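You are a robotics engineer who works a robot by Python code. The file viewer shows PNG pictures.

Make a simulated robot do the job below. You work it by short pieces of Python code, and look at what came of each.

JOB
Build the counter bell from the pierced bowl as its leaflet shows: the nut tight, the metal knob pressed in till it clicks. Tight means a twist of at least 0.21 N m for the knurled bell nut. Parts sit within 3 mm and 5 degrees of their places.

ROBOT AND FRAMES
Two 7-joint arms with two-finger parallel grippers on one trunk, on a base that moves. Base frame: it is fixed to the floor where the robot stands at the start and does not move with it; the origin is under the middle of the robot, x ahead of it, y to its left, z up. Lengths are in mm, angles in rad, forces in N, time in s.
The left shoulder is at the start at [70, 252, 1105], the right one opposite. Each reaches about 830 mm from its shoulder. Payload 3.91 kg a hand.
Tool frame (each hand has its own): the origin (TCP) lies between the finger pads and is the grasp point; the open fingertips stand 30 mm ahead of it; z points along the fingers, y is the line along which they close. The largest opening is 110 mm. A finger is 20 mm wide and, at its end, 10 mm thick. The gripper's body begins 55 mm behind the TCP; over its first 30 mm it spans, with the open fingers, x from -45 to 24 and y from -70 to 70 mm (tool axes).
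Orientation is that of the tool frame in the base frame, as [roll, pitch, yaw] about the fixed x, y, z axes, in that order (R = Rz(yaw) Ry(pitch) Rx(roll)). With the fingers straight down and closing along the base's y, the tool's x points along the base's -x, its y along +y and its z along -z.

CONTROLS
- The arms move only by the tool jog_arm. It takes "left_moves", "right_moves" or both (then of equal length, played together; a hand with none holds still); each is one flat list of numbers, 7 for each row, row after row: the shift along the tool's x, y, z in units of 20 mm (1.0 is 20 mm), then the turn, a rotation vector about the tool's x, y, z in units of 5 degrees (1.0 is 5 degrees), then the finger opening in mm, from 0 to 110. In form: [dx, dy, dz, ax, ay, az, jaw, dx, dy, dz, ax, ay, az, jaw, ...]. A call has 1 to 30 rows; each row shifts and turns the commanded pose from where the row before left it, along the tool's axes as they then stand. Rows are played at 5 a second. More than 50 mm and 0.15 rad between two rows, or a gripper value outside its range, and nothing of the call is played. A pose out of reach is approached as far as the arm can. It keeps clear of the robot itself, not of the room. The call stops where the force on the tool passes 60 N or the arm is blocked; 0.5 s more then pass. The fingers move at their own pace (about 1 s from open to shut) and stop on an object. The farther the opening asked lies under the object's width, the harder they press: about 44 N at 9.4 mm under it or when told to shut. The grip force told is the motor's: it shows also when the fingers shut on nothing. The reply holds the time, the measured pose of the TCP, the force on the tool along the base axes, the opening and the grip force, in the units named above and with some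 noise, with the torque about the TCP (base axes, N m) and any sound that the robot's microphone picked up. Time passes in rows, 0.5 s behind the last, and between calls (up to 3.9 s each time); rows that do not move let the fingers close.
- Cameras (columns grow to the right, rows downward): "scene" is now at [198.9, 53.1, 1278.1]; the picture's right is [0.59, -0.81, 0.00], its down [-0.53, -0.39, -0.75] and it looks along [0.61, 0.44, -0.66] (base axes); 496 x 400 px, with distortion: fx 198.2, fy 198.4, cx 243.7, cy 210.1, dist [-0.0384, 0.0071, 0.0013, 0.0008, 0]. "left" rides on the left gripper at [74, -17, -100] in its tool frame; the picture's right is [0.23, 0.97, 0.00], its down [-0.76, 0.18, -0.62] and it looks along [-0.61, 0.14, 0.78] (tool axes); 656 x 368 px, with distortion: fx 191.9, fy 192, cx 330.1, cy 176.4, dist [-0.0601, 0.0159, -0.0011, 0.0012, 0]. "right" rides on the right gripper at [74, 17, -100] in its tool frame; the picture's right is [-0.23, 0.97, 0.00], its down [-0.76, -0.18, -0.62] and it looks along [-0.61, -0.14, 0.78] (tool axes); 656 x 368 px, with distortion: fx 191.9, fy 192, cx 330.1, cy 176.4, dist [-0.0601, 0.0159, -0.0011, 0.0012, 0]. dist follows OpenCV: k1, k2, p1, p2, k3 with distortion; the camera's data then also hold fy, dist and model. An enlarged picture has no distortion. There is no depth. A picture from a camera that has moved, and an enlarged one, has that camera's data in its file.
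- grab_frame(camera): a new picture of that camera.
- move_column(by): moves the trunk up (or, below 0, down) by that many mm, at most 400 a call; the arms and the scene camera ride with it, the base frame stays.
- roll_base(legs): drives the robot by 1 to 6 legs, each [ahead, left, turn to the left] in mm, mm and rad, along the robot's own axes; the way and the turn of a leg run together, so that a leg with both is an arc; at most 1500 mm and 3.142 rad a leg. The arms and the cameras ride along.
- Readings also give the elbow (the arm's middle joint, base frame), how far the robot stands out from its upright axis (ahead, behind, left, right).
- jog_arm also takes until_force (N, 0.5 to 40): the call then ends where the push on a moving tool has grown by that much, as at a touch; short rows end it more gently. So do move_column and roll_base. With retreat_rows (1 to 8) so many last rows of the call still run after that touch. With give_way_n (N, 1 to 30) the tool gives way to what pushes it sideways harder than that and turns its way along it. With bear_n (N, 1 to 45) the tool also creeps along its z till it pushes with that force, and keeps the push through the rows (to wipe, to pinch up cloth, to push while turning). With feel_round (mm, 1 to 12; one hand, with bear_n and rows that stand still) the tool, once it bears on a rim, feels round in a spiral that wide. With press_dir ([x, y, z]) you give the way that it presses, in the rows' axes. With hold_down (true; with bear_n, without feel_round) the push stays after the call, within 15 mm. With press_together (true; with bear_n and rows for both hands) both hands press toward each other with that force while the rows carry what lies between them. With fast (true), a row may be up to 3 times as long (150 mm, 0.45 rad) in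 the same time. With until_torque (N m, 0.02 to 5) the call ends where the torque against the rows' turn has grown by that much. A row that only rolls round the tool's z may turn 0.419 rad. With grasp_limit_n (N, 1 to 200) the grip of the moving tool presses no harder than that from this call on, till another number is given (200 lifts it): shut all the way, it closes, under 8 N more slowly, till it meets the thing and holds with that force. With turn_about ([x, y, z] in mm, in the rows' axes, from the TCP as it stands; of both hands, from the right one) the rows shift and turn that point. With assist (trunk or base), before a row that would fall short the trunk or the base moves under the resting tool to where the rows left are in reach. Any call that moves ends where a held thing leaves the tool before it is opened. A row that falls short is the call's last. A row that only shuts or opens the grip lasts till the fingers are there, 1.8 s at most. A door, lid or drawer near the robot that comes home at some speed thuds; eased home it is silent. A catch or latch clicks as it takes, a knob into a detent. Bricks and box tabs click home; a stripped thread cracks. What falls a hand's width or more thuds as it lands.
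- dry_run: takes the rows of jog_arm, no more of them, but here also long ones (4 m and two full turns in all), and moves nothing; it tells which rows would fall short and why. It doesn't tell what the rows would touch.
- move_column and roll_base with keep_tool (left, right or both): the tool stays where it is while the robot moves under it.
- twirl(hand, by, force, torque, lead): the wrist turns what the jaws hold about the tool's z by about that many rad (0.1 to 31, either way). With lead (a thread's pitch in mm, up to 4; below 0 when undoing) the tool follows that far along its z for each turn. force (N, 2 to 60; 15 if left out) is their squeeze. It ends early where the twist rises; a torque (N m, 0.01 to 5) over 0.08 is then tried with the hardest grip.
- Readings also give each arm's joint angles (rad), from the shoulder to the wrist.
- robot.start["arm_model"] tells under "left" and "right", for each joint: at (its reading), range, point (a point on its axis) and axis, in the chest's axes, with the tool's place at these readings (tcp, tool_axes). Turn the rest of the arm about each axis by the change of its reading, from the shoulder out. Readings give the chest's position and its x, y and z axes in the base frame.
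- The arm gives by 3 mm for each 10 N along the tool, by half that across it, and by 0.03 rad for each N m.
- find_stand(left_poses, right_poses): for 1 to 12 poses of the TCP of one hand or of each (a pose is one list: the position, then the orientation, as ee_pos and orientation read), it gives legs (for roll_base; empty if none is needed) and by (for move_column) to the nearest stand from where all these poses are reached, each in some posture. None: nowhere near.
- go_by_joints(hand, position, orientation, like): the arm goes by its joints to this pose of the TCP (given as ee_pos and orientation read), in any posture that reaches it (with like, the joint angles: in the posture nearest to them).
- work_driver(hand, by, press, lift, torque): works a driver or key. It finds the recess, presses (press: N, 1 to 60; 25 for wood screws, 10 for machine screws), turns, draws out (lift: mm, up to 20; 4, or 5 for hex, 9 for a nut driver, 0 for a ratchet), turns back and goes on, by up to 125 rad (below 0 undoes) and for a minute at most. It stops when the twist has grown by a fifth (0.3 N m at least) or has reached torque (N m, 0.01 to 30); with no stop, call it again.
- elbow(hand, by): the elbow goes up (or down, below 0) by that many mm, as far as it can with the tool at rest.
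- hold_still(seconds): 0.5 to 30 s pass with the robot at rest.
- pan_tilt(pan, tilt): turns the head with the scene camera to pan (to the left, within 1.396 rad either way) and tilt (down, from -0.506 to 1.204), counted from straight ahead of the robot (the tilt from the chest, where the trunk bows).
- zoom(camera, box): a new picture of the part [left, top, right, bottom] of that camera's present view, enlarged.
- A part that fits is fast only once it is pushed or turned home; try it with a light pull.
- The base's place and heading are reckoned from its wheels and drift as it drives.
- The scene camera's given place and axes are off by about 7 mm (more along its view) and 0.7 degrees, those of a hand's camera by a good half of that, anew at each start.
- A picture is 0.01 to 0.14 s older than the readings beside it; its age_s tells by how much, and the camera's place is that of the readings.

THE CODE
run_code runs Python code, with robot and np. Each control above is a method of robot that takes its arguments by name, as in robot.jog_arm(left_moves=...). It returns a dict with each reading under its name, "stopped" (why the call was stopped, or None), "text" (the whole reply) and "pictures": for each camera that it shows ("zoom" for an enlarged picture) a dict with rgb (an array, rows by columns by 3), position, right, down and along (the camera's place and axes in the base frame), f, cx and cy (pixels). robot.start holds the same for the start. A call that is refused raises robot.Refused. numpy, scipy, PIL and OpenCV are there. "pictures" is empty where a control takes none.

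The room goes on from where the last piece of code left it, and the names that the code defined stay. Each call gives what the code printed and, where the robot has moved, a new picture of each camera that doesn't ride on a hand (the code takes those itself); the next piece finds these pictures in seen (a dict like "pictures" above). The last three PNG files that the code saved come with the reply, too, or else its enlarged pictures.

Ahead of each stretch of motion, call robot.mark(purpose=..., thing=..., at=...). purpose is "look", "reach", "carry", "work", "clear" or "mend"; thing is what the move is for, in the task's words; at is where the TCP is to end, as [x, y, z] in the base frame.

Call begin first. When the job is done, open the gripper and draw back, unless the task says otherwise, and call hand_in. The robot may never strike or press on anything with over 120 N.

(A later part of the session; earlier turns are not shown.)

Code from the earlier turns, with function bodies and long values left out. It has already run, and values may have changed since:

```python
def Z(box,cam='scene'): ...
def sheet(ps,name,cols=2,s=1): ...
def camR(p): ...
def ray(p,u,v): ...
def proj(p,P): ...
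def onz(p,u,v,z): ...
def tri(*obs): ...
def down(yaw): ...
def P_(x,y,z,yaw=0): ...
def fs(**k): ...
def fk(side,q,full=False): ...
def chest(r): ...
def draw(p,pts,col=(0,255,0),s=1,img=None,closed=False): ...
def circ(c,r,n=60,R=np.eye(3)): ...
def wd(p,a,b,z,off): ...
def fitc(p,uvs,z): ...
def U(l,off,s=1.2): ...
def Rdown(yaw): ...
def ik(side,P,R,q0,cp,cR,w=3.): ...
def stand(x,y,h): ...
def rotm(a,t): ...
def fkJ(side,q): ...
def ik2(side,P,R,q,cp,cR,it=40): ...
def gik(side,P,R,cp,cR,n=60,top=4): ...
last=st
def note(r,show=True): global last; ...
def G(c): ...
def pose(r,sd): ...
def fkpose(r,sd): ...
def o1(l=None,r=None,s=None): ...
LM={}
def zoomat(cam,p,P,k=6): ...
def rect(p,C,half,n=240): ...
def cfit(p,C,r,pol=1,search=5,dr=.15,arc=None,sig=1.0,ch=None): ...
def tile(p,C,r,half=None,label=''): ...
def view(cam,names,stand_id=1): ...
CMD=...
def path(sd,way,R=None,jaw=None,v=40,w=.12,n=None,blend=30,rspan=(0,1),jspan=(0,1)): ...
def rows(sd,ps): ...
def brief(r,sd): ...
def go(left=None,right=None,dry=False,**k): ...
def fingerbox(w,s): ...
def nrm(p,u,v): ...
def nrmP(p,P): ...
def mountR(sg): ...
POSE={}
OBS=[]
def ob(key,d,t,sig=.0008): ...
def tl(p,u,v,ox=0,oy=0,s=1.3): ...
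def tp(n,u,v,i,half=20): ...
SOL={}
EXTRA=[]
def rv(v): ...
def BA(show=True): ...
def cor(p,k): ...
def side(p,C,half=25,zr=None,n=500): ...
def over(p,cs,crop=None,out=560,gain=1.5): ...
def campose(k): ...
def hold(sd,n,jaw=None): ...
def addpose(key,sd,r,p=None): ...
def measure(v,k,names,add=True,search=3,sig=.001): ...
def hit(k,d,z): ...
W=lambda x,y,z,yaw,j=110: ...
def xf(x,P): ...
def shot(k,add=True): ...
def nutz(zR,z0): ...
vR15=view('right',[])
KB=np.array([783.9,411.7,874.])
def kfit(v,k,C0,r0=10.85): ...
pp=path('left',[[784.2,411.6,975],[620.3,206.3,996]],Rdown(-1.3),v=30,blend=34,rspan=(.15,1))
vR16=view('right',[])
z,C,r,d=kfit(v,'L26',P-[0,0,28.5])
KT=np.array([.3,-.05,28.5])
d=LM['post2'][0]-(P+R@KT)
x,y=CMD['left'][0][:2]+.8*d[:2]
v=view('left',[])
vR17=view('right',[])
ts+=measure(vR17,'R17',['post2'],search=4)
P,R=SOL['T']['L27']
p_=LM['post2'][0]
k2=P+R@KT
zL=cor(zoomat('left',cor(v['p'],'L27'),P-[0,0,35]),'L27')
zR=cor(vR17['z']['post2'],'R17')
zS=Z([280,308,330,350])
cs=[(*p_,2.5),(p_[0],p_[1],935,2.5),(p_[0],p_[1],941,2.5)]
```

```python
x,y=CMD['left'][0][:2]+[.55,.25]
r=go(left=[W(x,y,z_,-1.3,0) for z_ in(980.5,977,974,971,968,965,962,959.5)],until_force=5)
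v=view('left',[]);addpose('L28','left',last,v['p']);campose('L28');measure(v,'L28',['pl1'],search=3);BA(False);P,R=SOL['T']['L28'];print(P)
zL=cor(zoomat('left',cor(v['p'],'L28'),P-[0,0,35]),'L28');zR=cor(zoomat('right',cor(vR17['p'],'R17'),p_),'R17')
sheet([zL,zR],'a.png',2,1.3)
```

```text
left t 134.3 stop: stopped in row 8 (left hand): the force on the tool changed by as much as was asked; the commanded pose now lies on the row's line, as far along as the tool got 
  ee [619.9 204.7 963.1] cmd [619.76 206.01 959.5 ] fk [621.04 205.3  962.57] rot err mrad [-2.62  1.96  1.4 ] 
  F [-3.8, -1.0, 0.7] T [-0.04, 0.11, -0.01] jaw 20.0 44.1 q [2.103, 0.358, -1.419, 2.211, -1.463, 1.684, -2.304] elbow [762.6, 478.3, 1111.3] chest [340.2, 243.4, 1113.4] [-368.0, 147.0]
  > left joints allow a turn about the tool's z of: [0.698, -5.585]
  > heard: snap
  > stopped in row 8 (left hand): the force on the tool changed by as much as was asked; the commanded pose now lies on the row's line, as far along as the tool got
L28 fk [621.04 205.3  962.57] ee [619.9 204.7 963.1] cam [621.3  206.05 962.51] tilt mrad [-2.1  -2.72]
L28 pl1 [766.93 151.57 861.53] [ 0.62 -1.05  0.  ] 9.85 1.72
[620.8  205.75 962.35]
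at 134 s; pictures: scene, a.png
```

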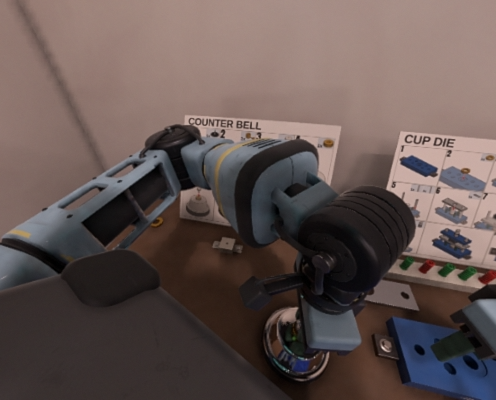

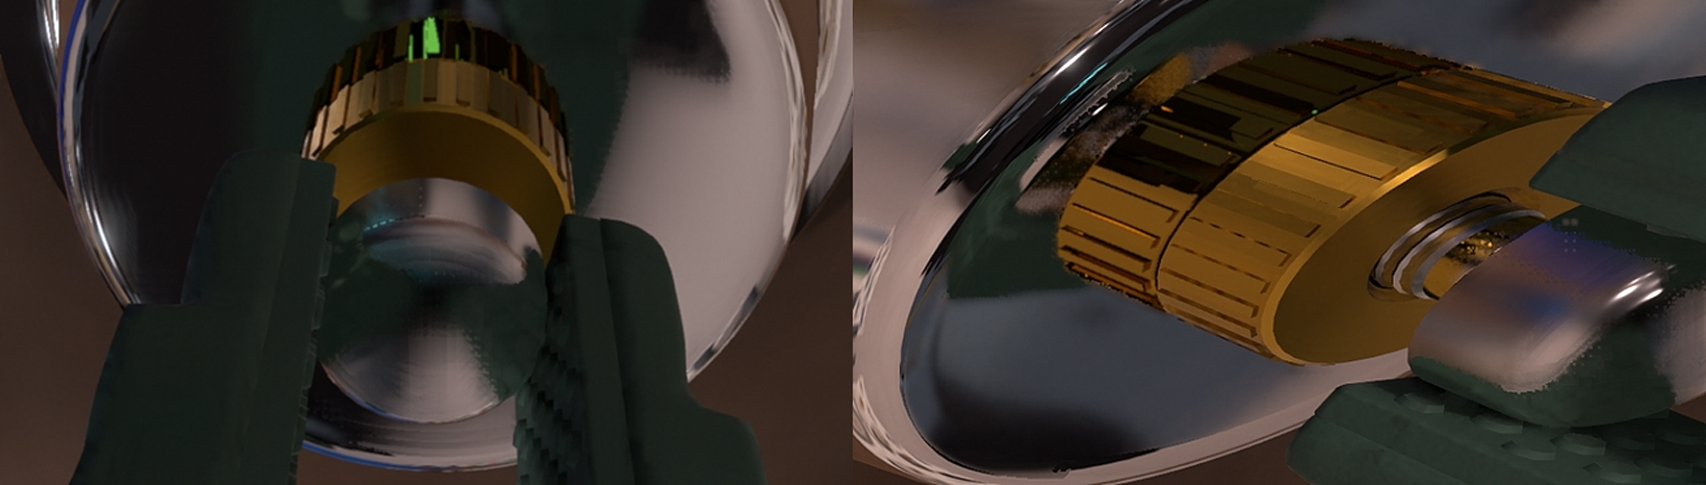

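```python
CMD['left'][0][2]=962.0
robot.mark(purpose='work',thing='metal knob',at=[620.2,206.2,962])
x,y=CMD['left'][0][:2]+[-.4,0]
r=go(left=[W(x,y,z_,-1.3,0) for z_ in(960.5,959,957.8)]);z1=zoomat('right',cor(vR17['p'],'R17'),p_)
r=go(left=[W(x,y,z_,-1.3,0) for z_ in(960.5,962.5,963.5,963.5,963.5)]);z2=zoomat('right',cor(vR17['p'],'R17'),p_)
sheet([z1,z2],'a.png',2,1.3)
```

```text
left t 135.1 stop: None 
  ee [619.8 204.8 963.1] cmd [619.36 206.01 957.8 ] fk [620.84 206.02 962.1 ] rot err mrad [-3.69 -1.65  3.41] 
  F [0.4, -2.0, 10.4] T [0.03, 0.08, -0.05] jaw 20.0 43.7 q [2.101, 0.36, -1.419, 2.215, -1.466, 1.684, -2.302] elbow [762.6, 478.3, 1111.3] chest [340.2, 243.4, 1113.5] [-368.0, 147.0]
  > left joints allow a turn about the tool's z of: [0.698, -5.585]
left t 136.2 stop: None 
  ee [619.9 205.1 963.1] cmd [619.36 206.01 963.5 ] fk [620.93 206.39 962.85] rot err mrad [-1.77 -1.11  3.41] 
  F [1.4, -2.6, -2.6] T [-0.09, 0.02, 0.01] jaw 20.0 44.0 q [2.103, 0.36, -1.417, 2.217, -1.464, 1.686, -2.299] elbow [762.6, 478.3, 1111.3] chest [340.7, 243.3, 1113.4] [-368.0, 147.0]
  > left_mean force: [0.44, -1.86, -2.74]
  > right_mean force: [-0.38, 0.16, 0.3]
  > left joints allow a turn about the tool's z of: [0.698, -5.585]
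at 136 s; pictures: scene, a.png
```

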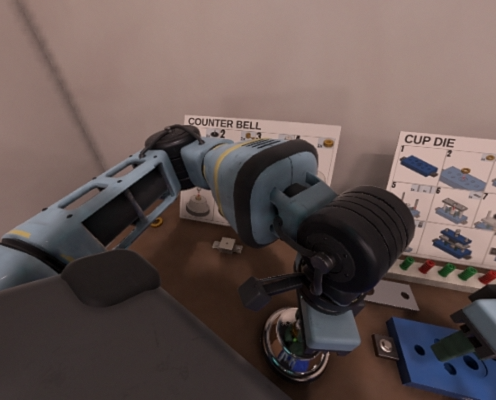

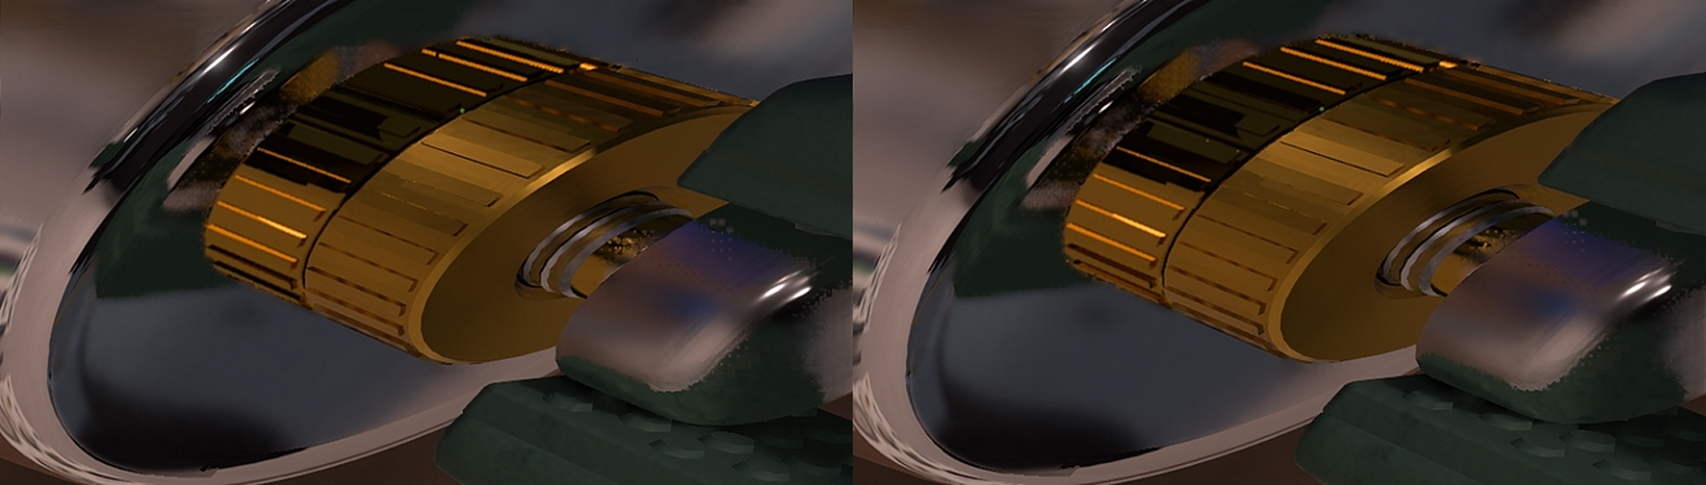

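```python
robot.mark(purpose='clear',thing='metal knob',at=[700,400,1050])
pp=hold('left',1,60);CMD['left'][2]=60
pp+=path('left',[[x,y,1030],[700,400,1050]],Rdown(-.75),60,v=36,blend=30,rspan=(.2,1))
go(left=pp)
zR=zoomat('right',cor(vR17['p'],'R17'),p_-[0,0,30],2.2);zR2=zoomat('right',cor(vR17['p'],'R17'),p_,6);zS=Z([245,295,350,390])
sheet([zR,zR2,zS,G('scene')],'a.png',2,1.3)
```

```text
left t 139.3 stop: None 
  ee [ 699.1  400.2 1048.9] cmd [ 700.  400. 1050.] fk [ 699.07  399.6  1049.52] rot err mrad [-2.63  2.45  2.41] 
  F [0.3, -1.1, 0.3] T [0.01, -0.01, -0.01] jaw 60.4 0.1 q [2.272, 1.044, -1.272, 2.299, -1.182, 1.84, -2.293] elbow [679.3, 690.4, 1144.6] chest [340.1, 243.7, 1112.2] [-368.0, 147.0]
  > left joints allow a turn about the tool's z of: [0.698, -5.411]
at 139 s; pictures: scene, a.png
```

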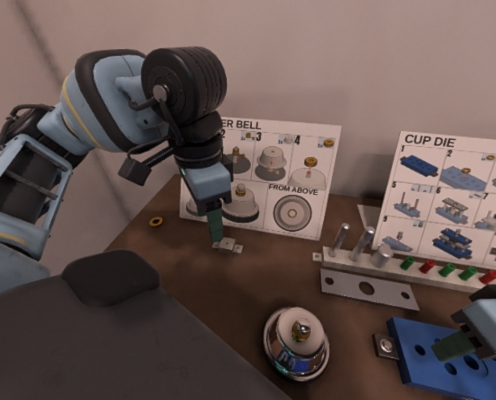

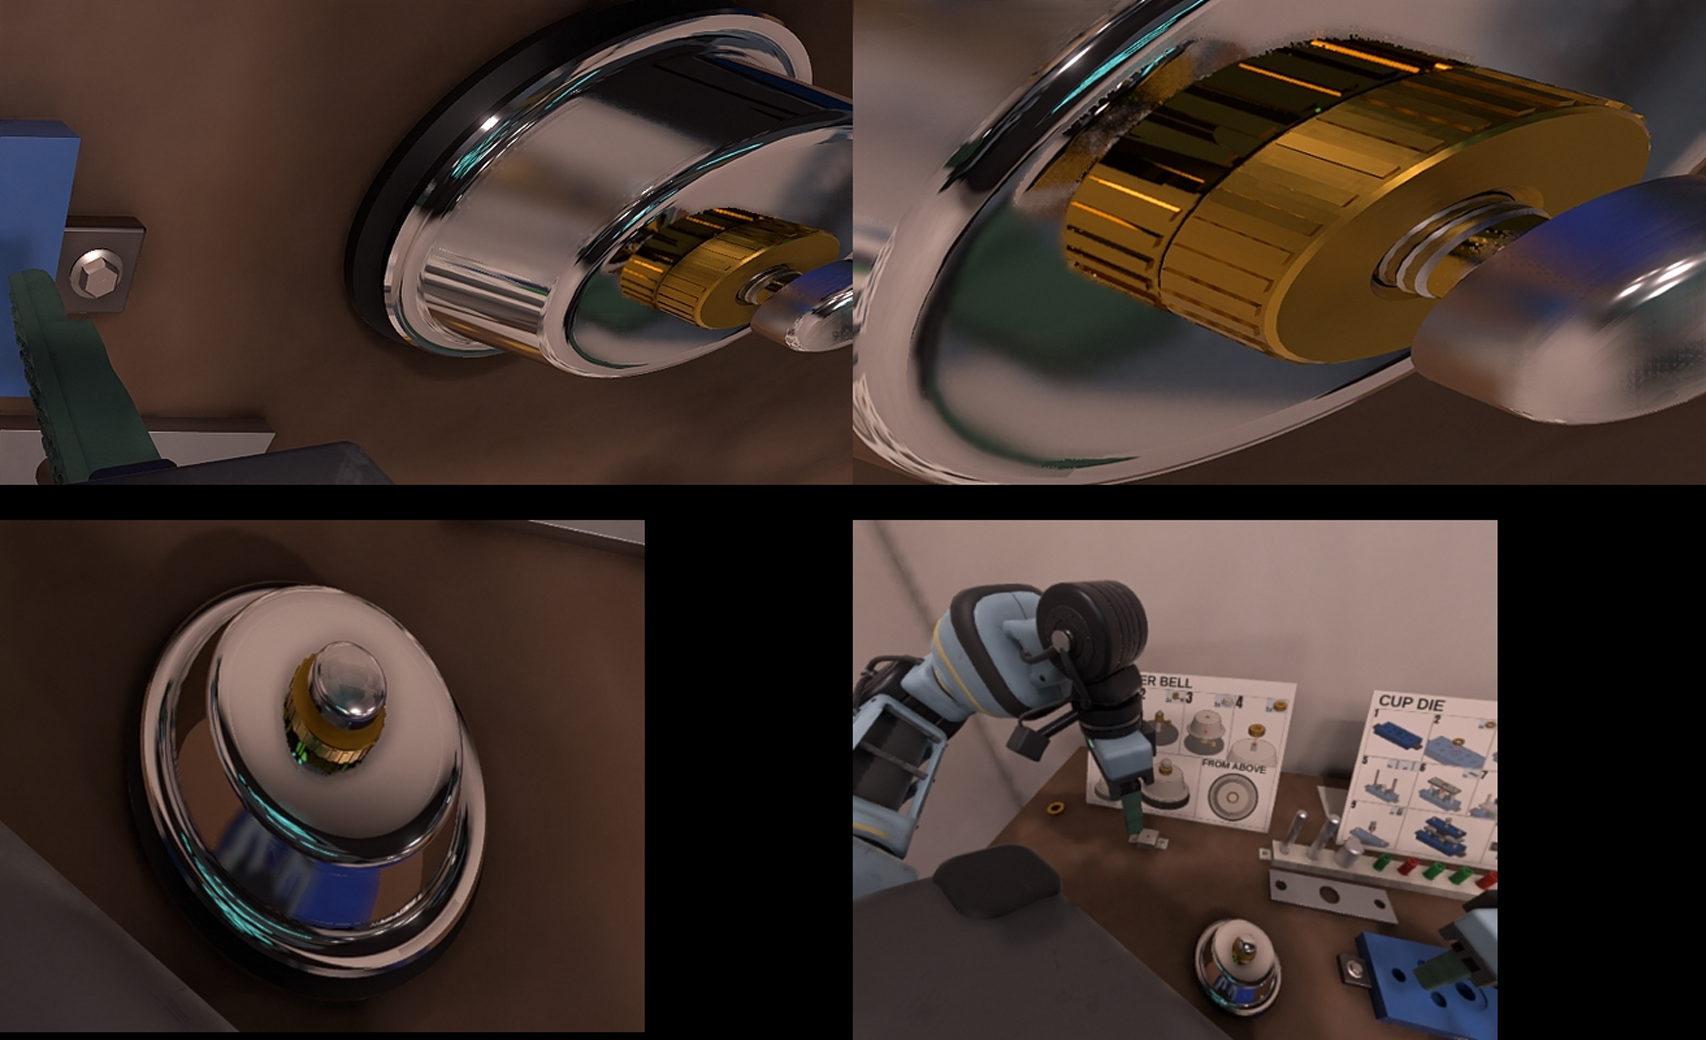

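```python
addpose('R18','right',last,G('right'));campose('R18');z=cor(zR,'R18')
cs=[(p_[0],p_[1],914.5,36),(p_[0],p_[1],871.5,58.5),(p_[0],p_[1],850,63),(p_[0],p_[1],925,13.6),(p_[0],p_[1],934,10.9)]
sheet([over(z,cs,out=900)],'a.png',1)
```

```text
R18 fk [662.43 -19.57 957.36] ee [662.5 -19.2 957.6] cam [664.   -20.45 957.56] tilt mrad [-2.41  3.79]
at 139 s; pictures: a.png
```

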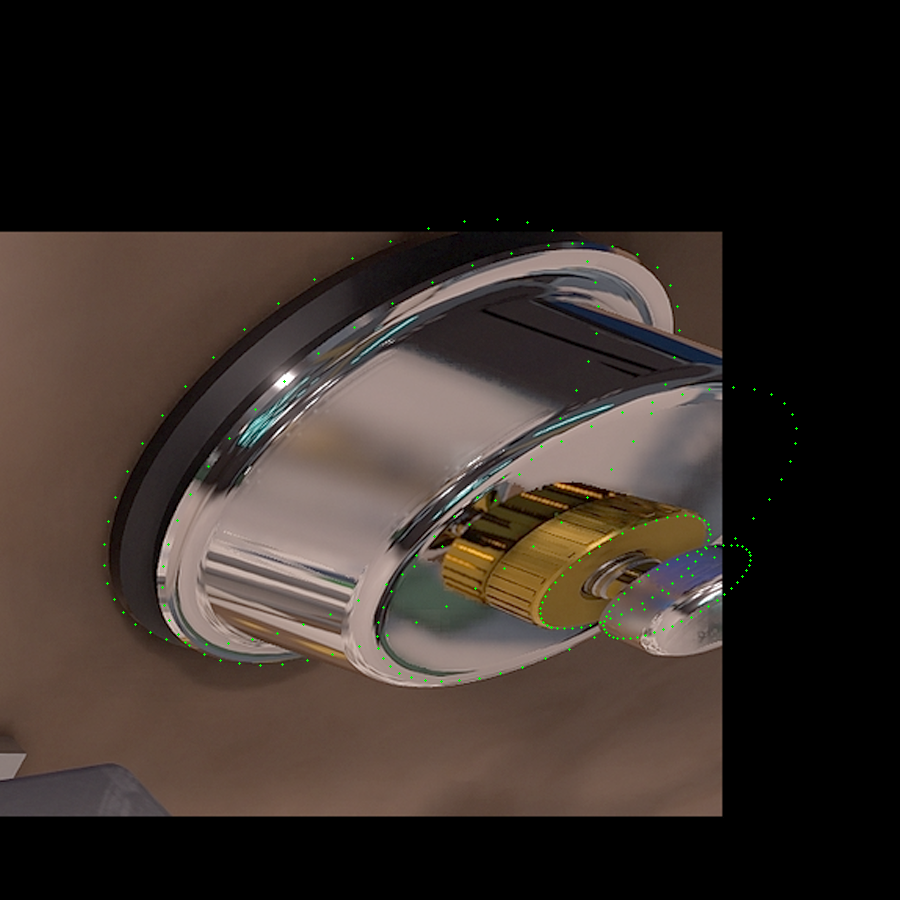

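Request:
hand_in()

```text
Handed in.
```

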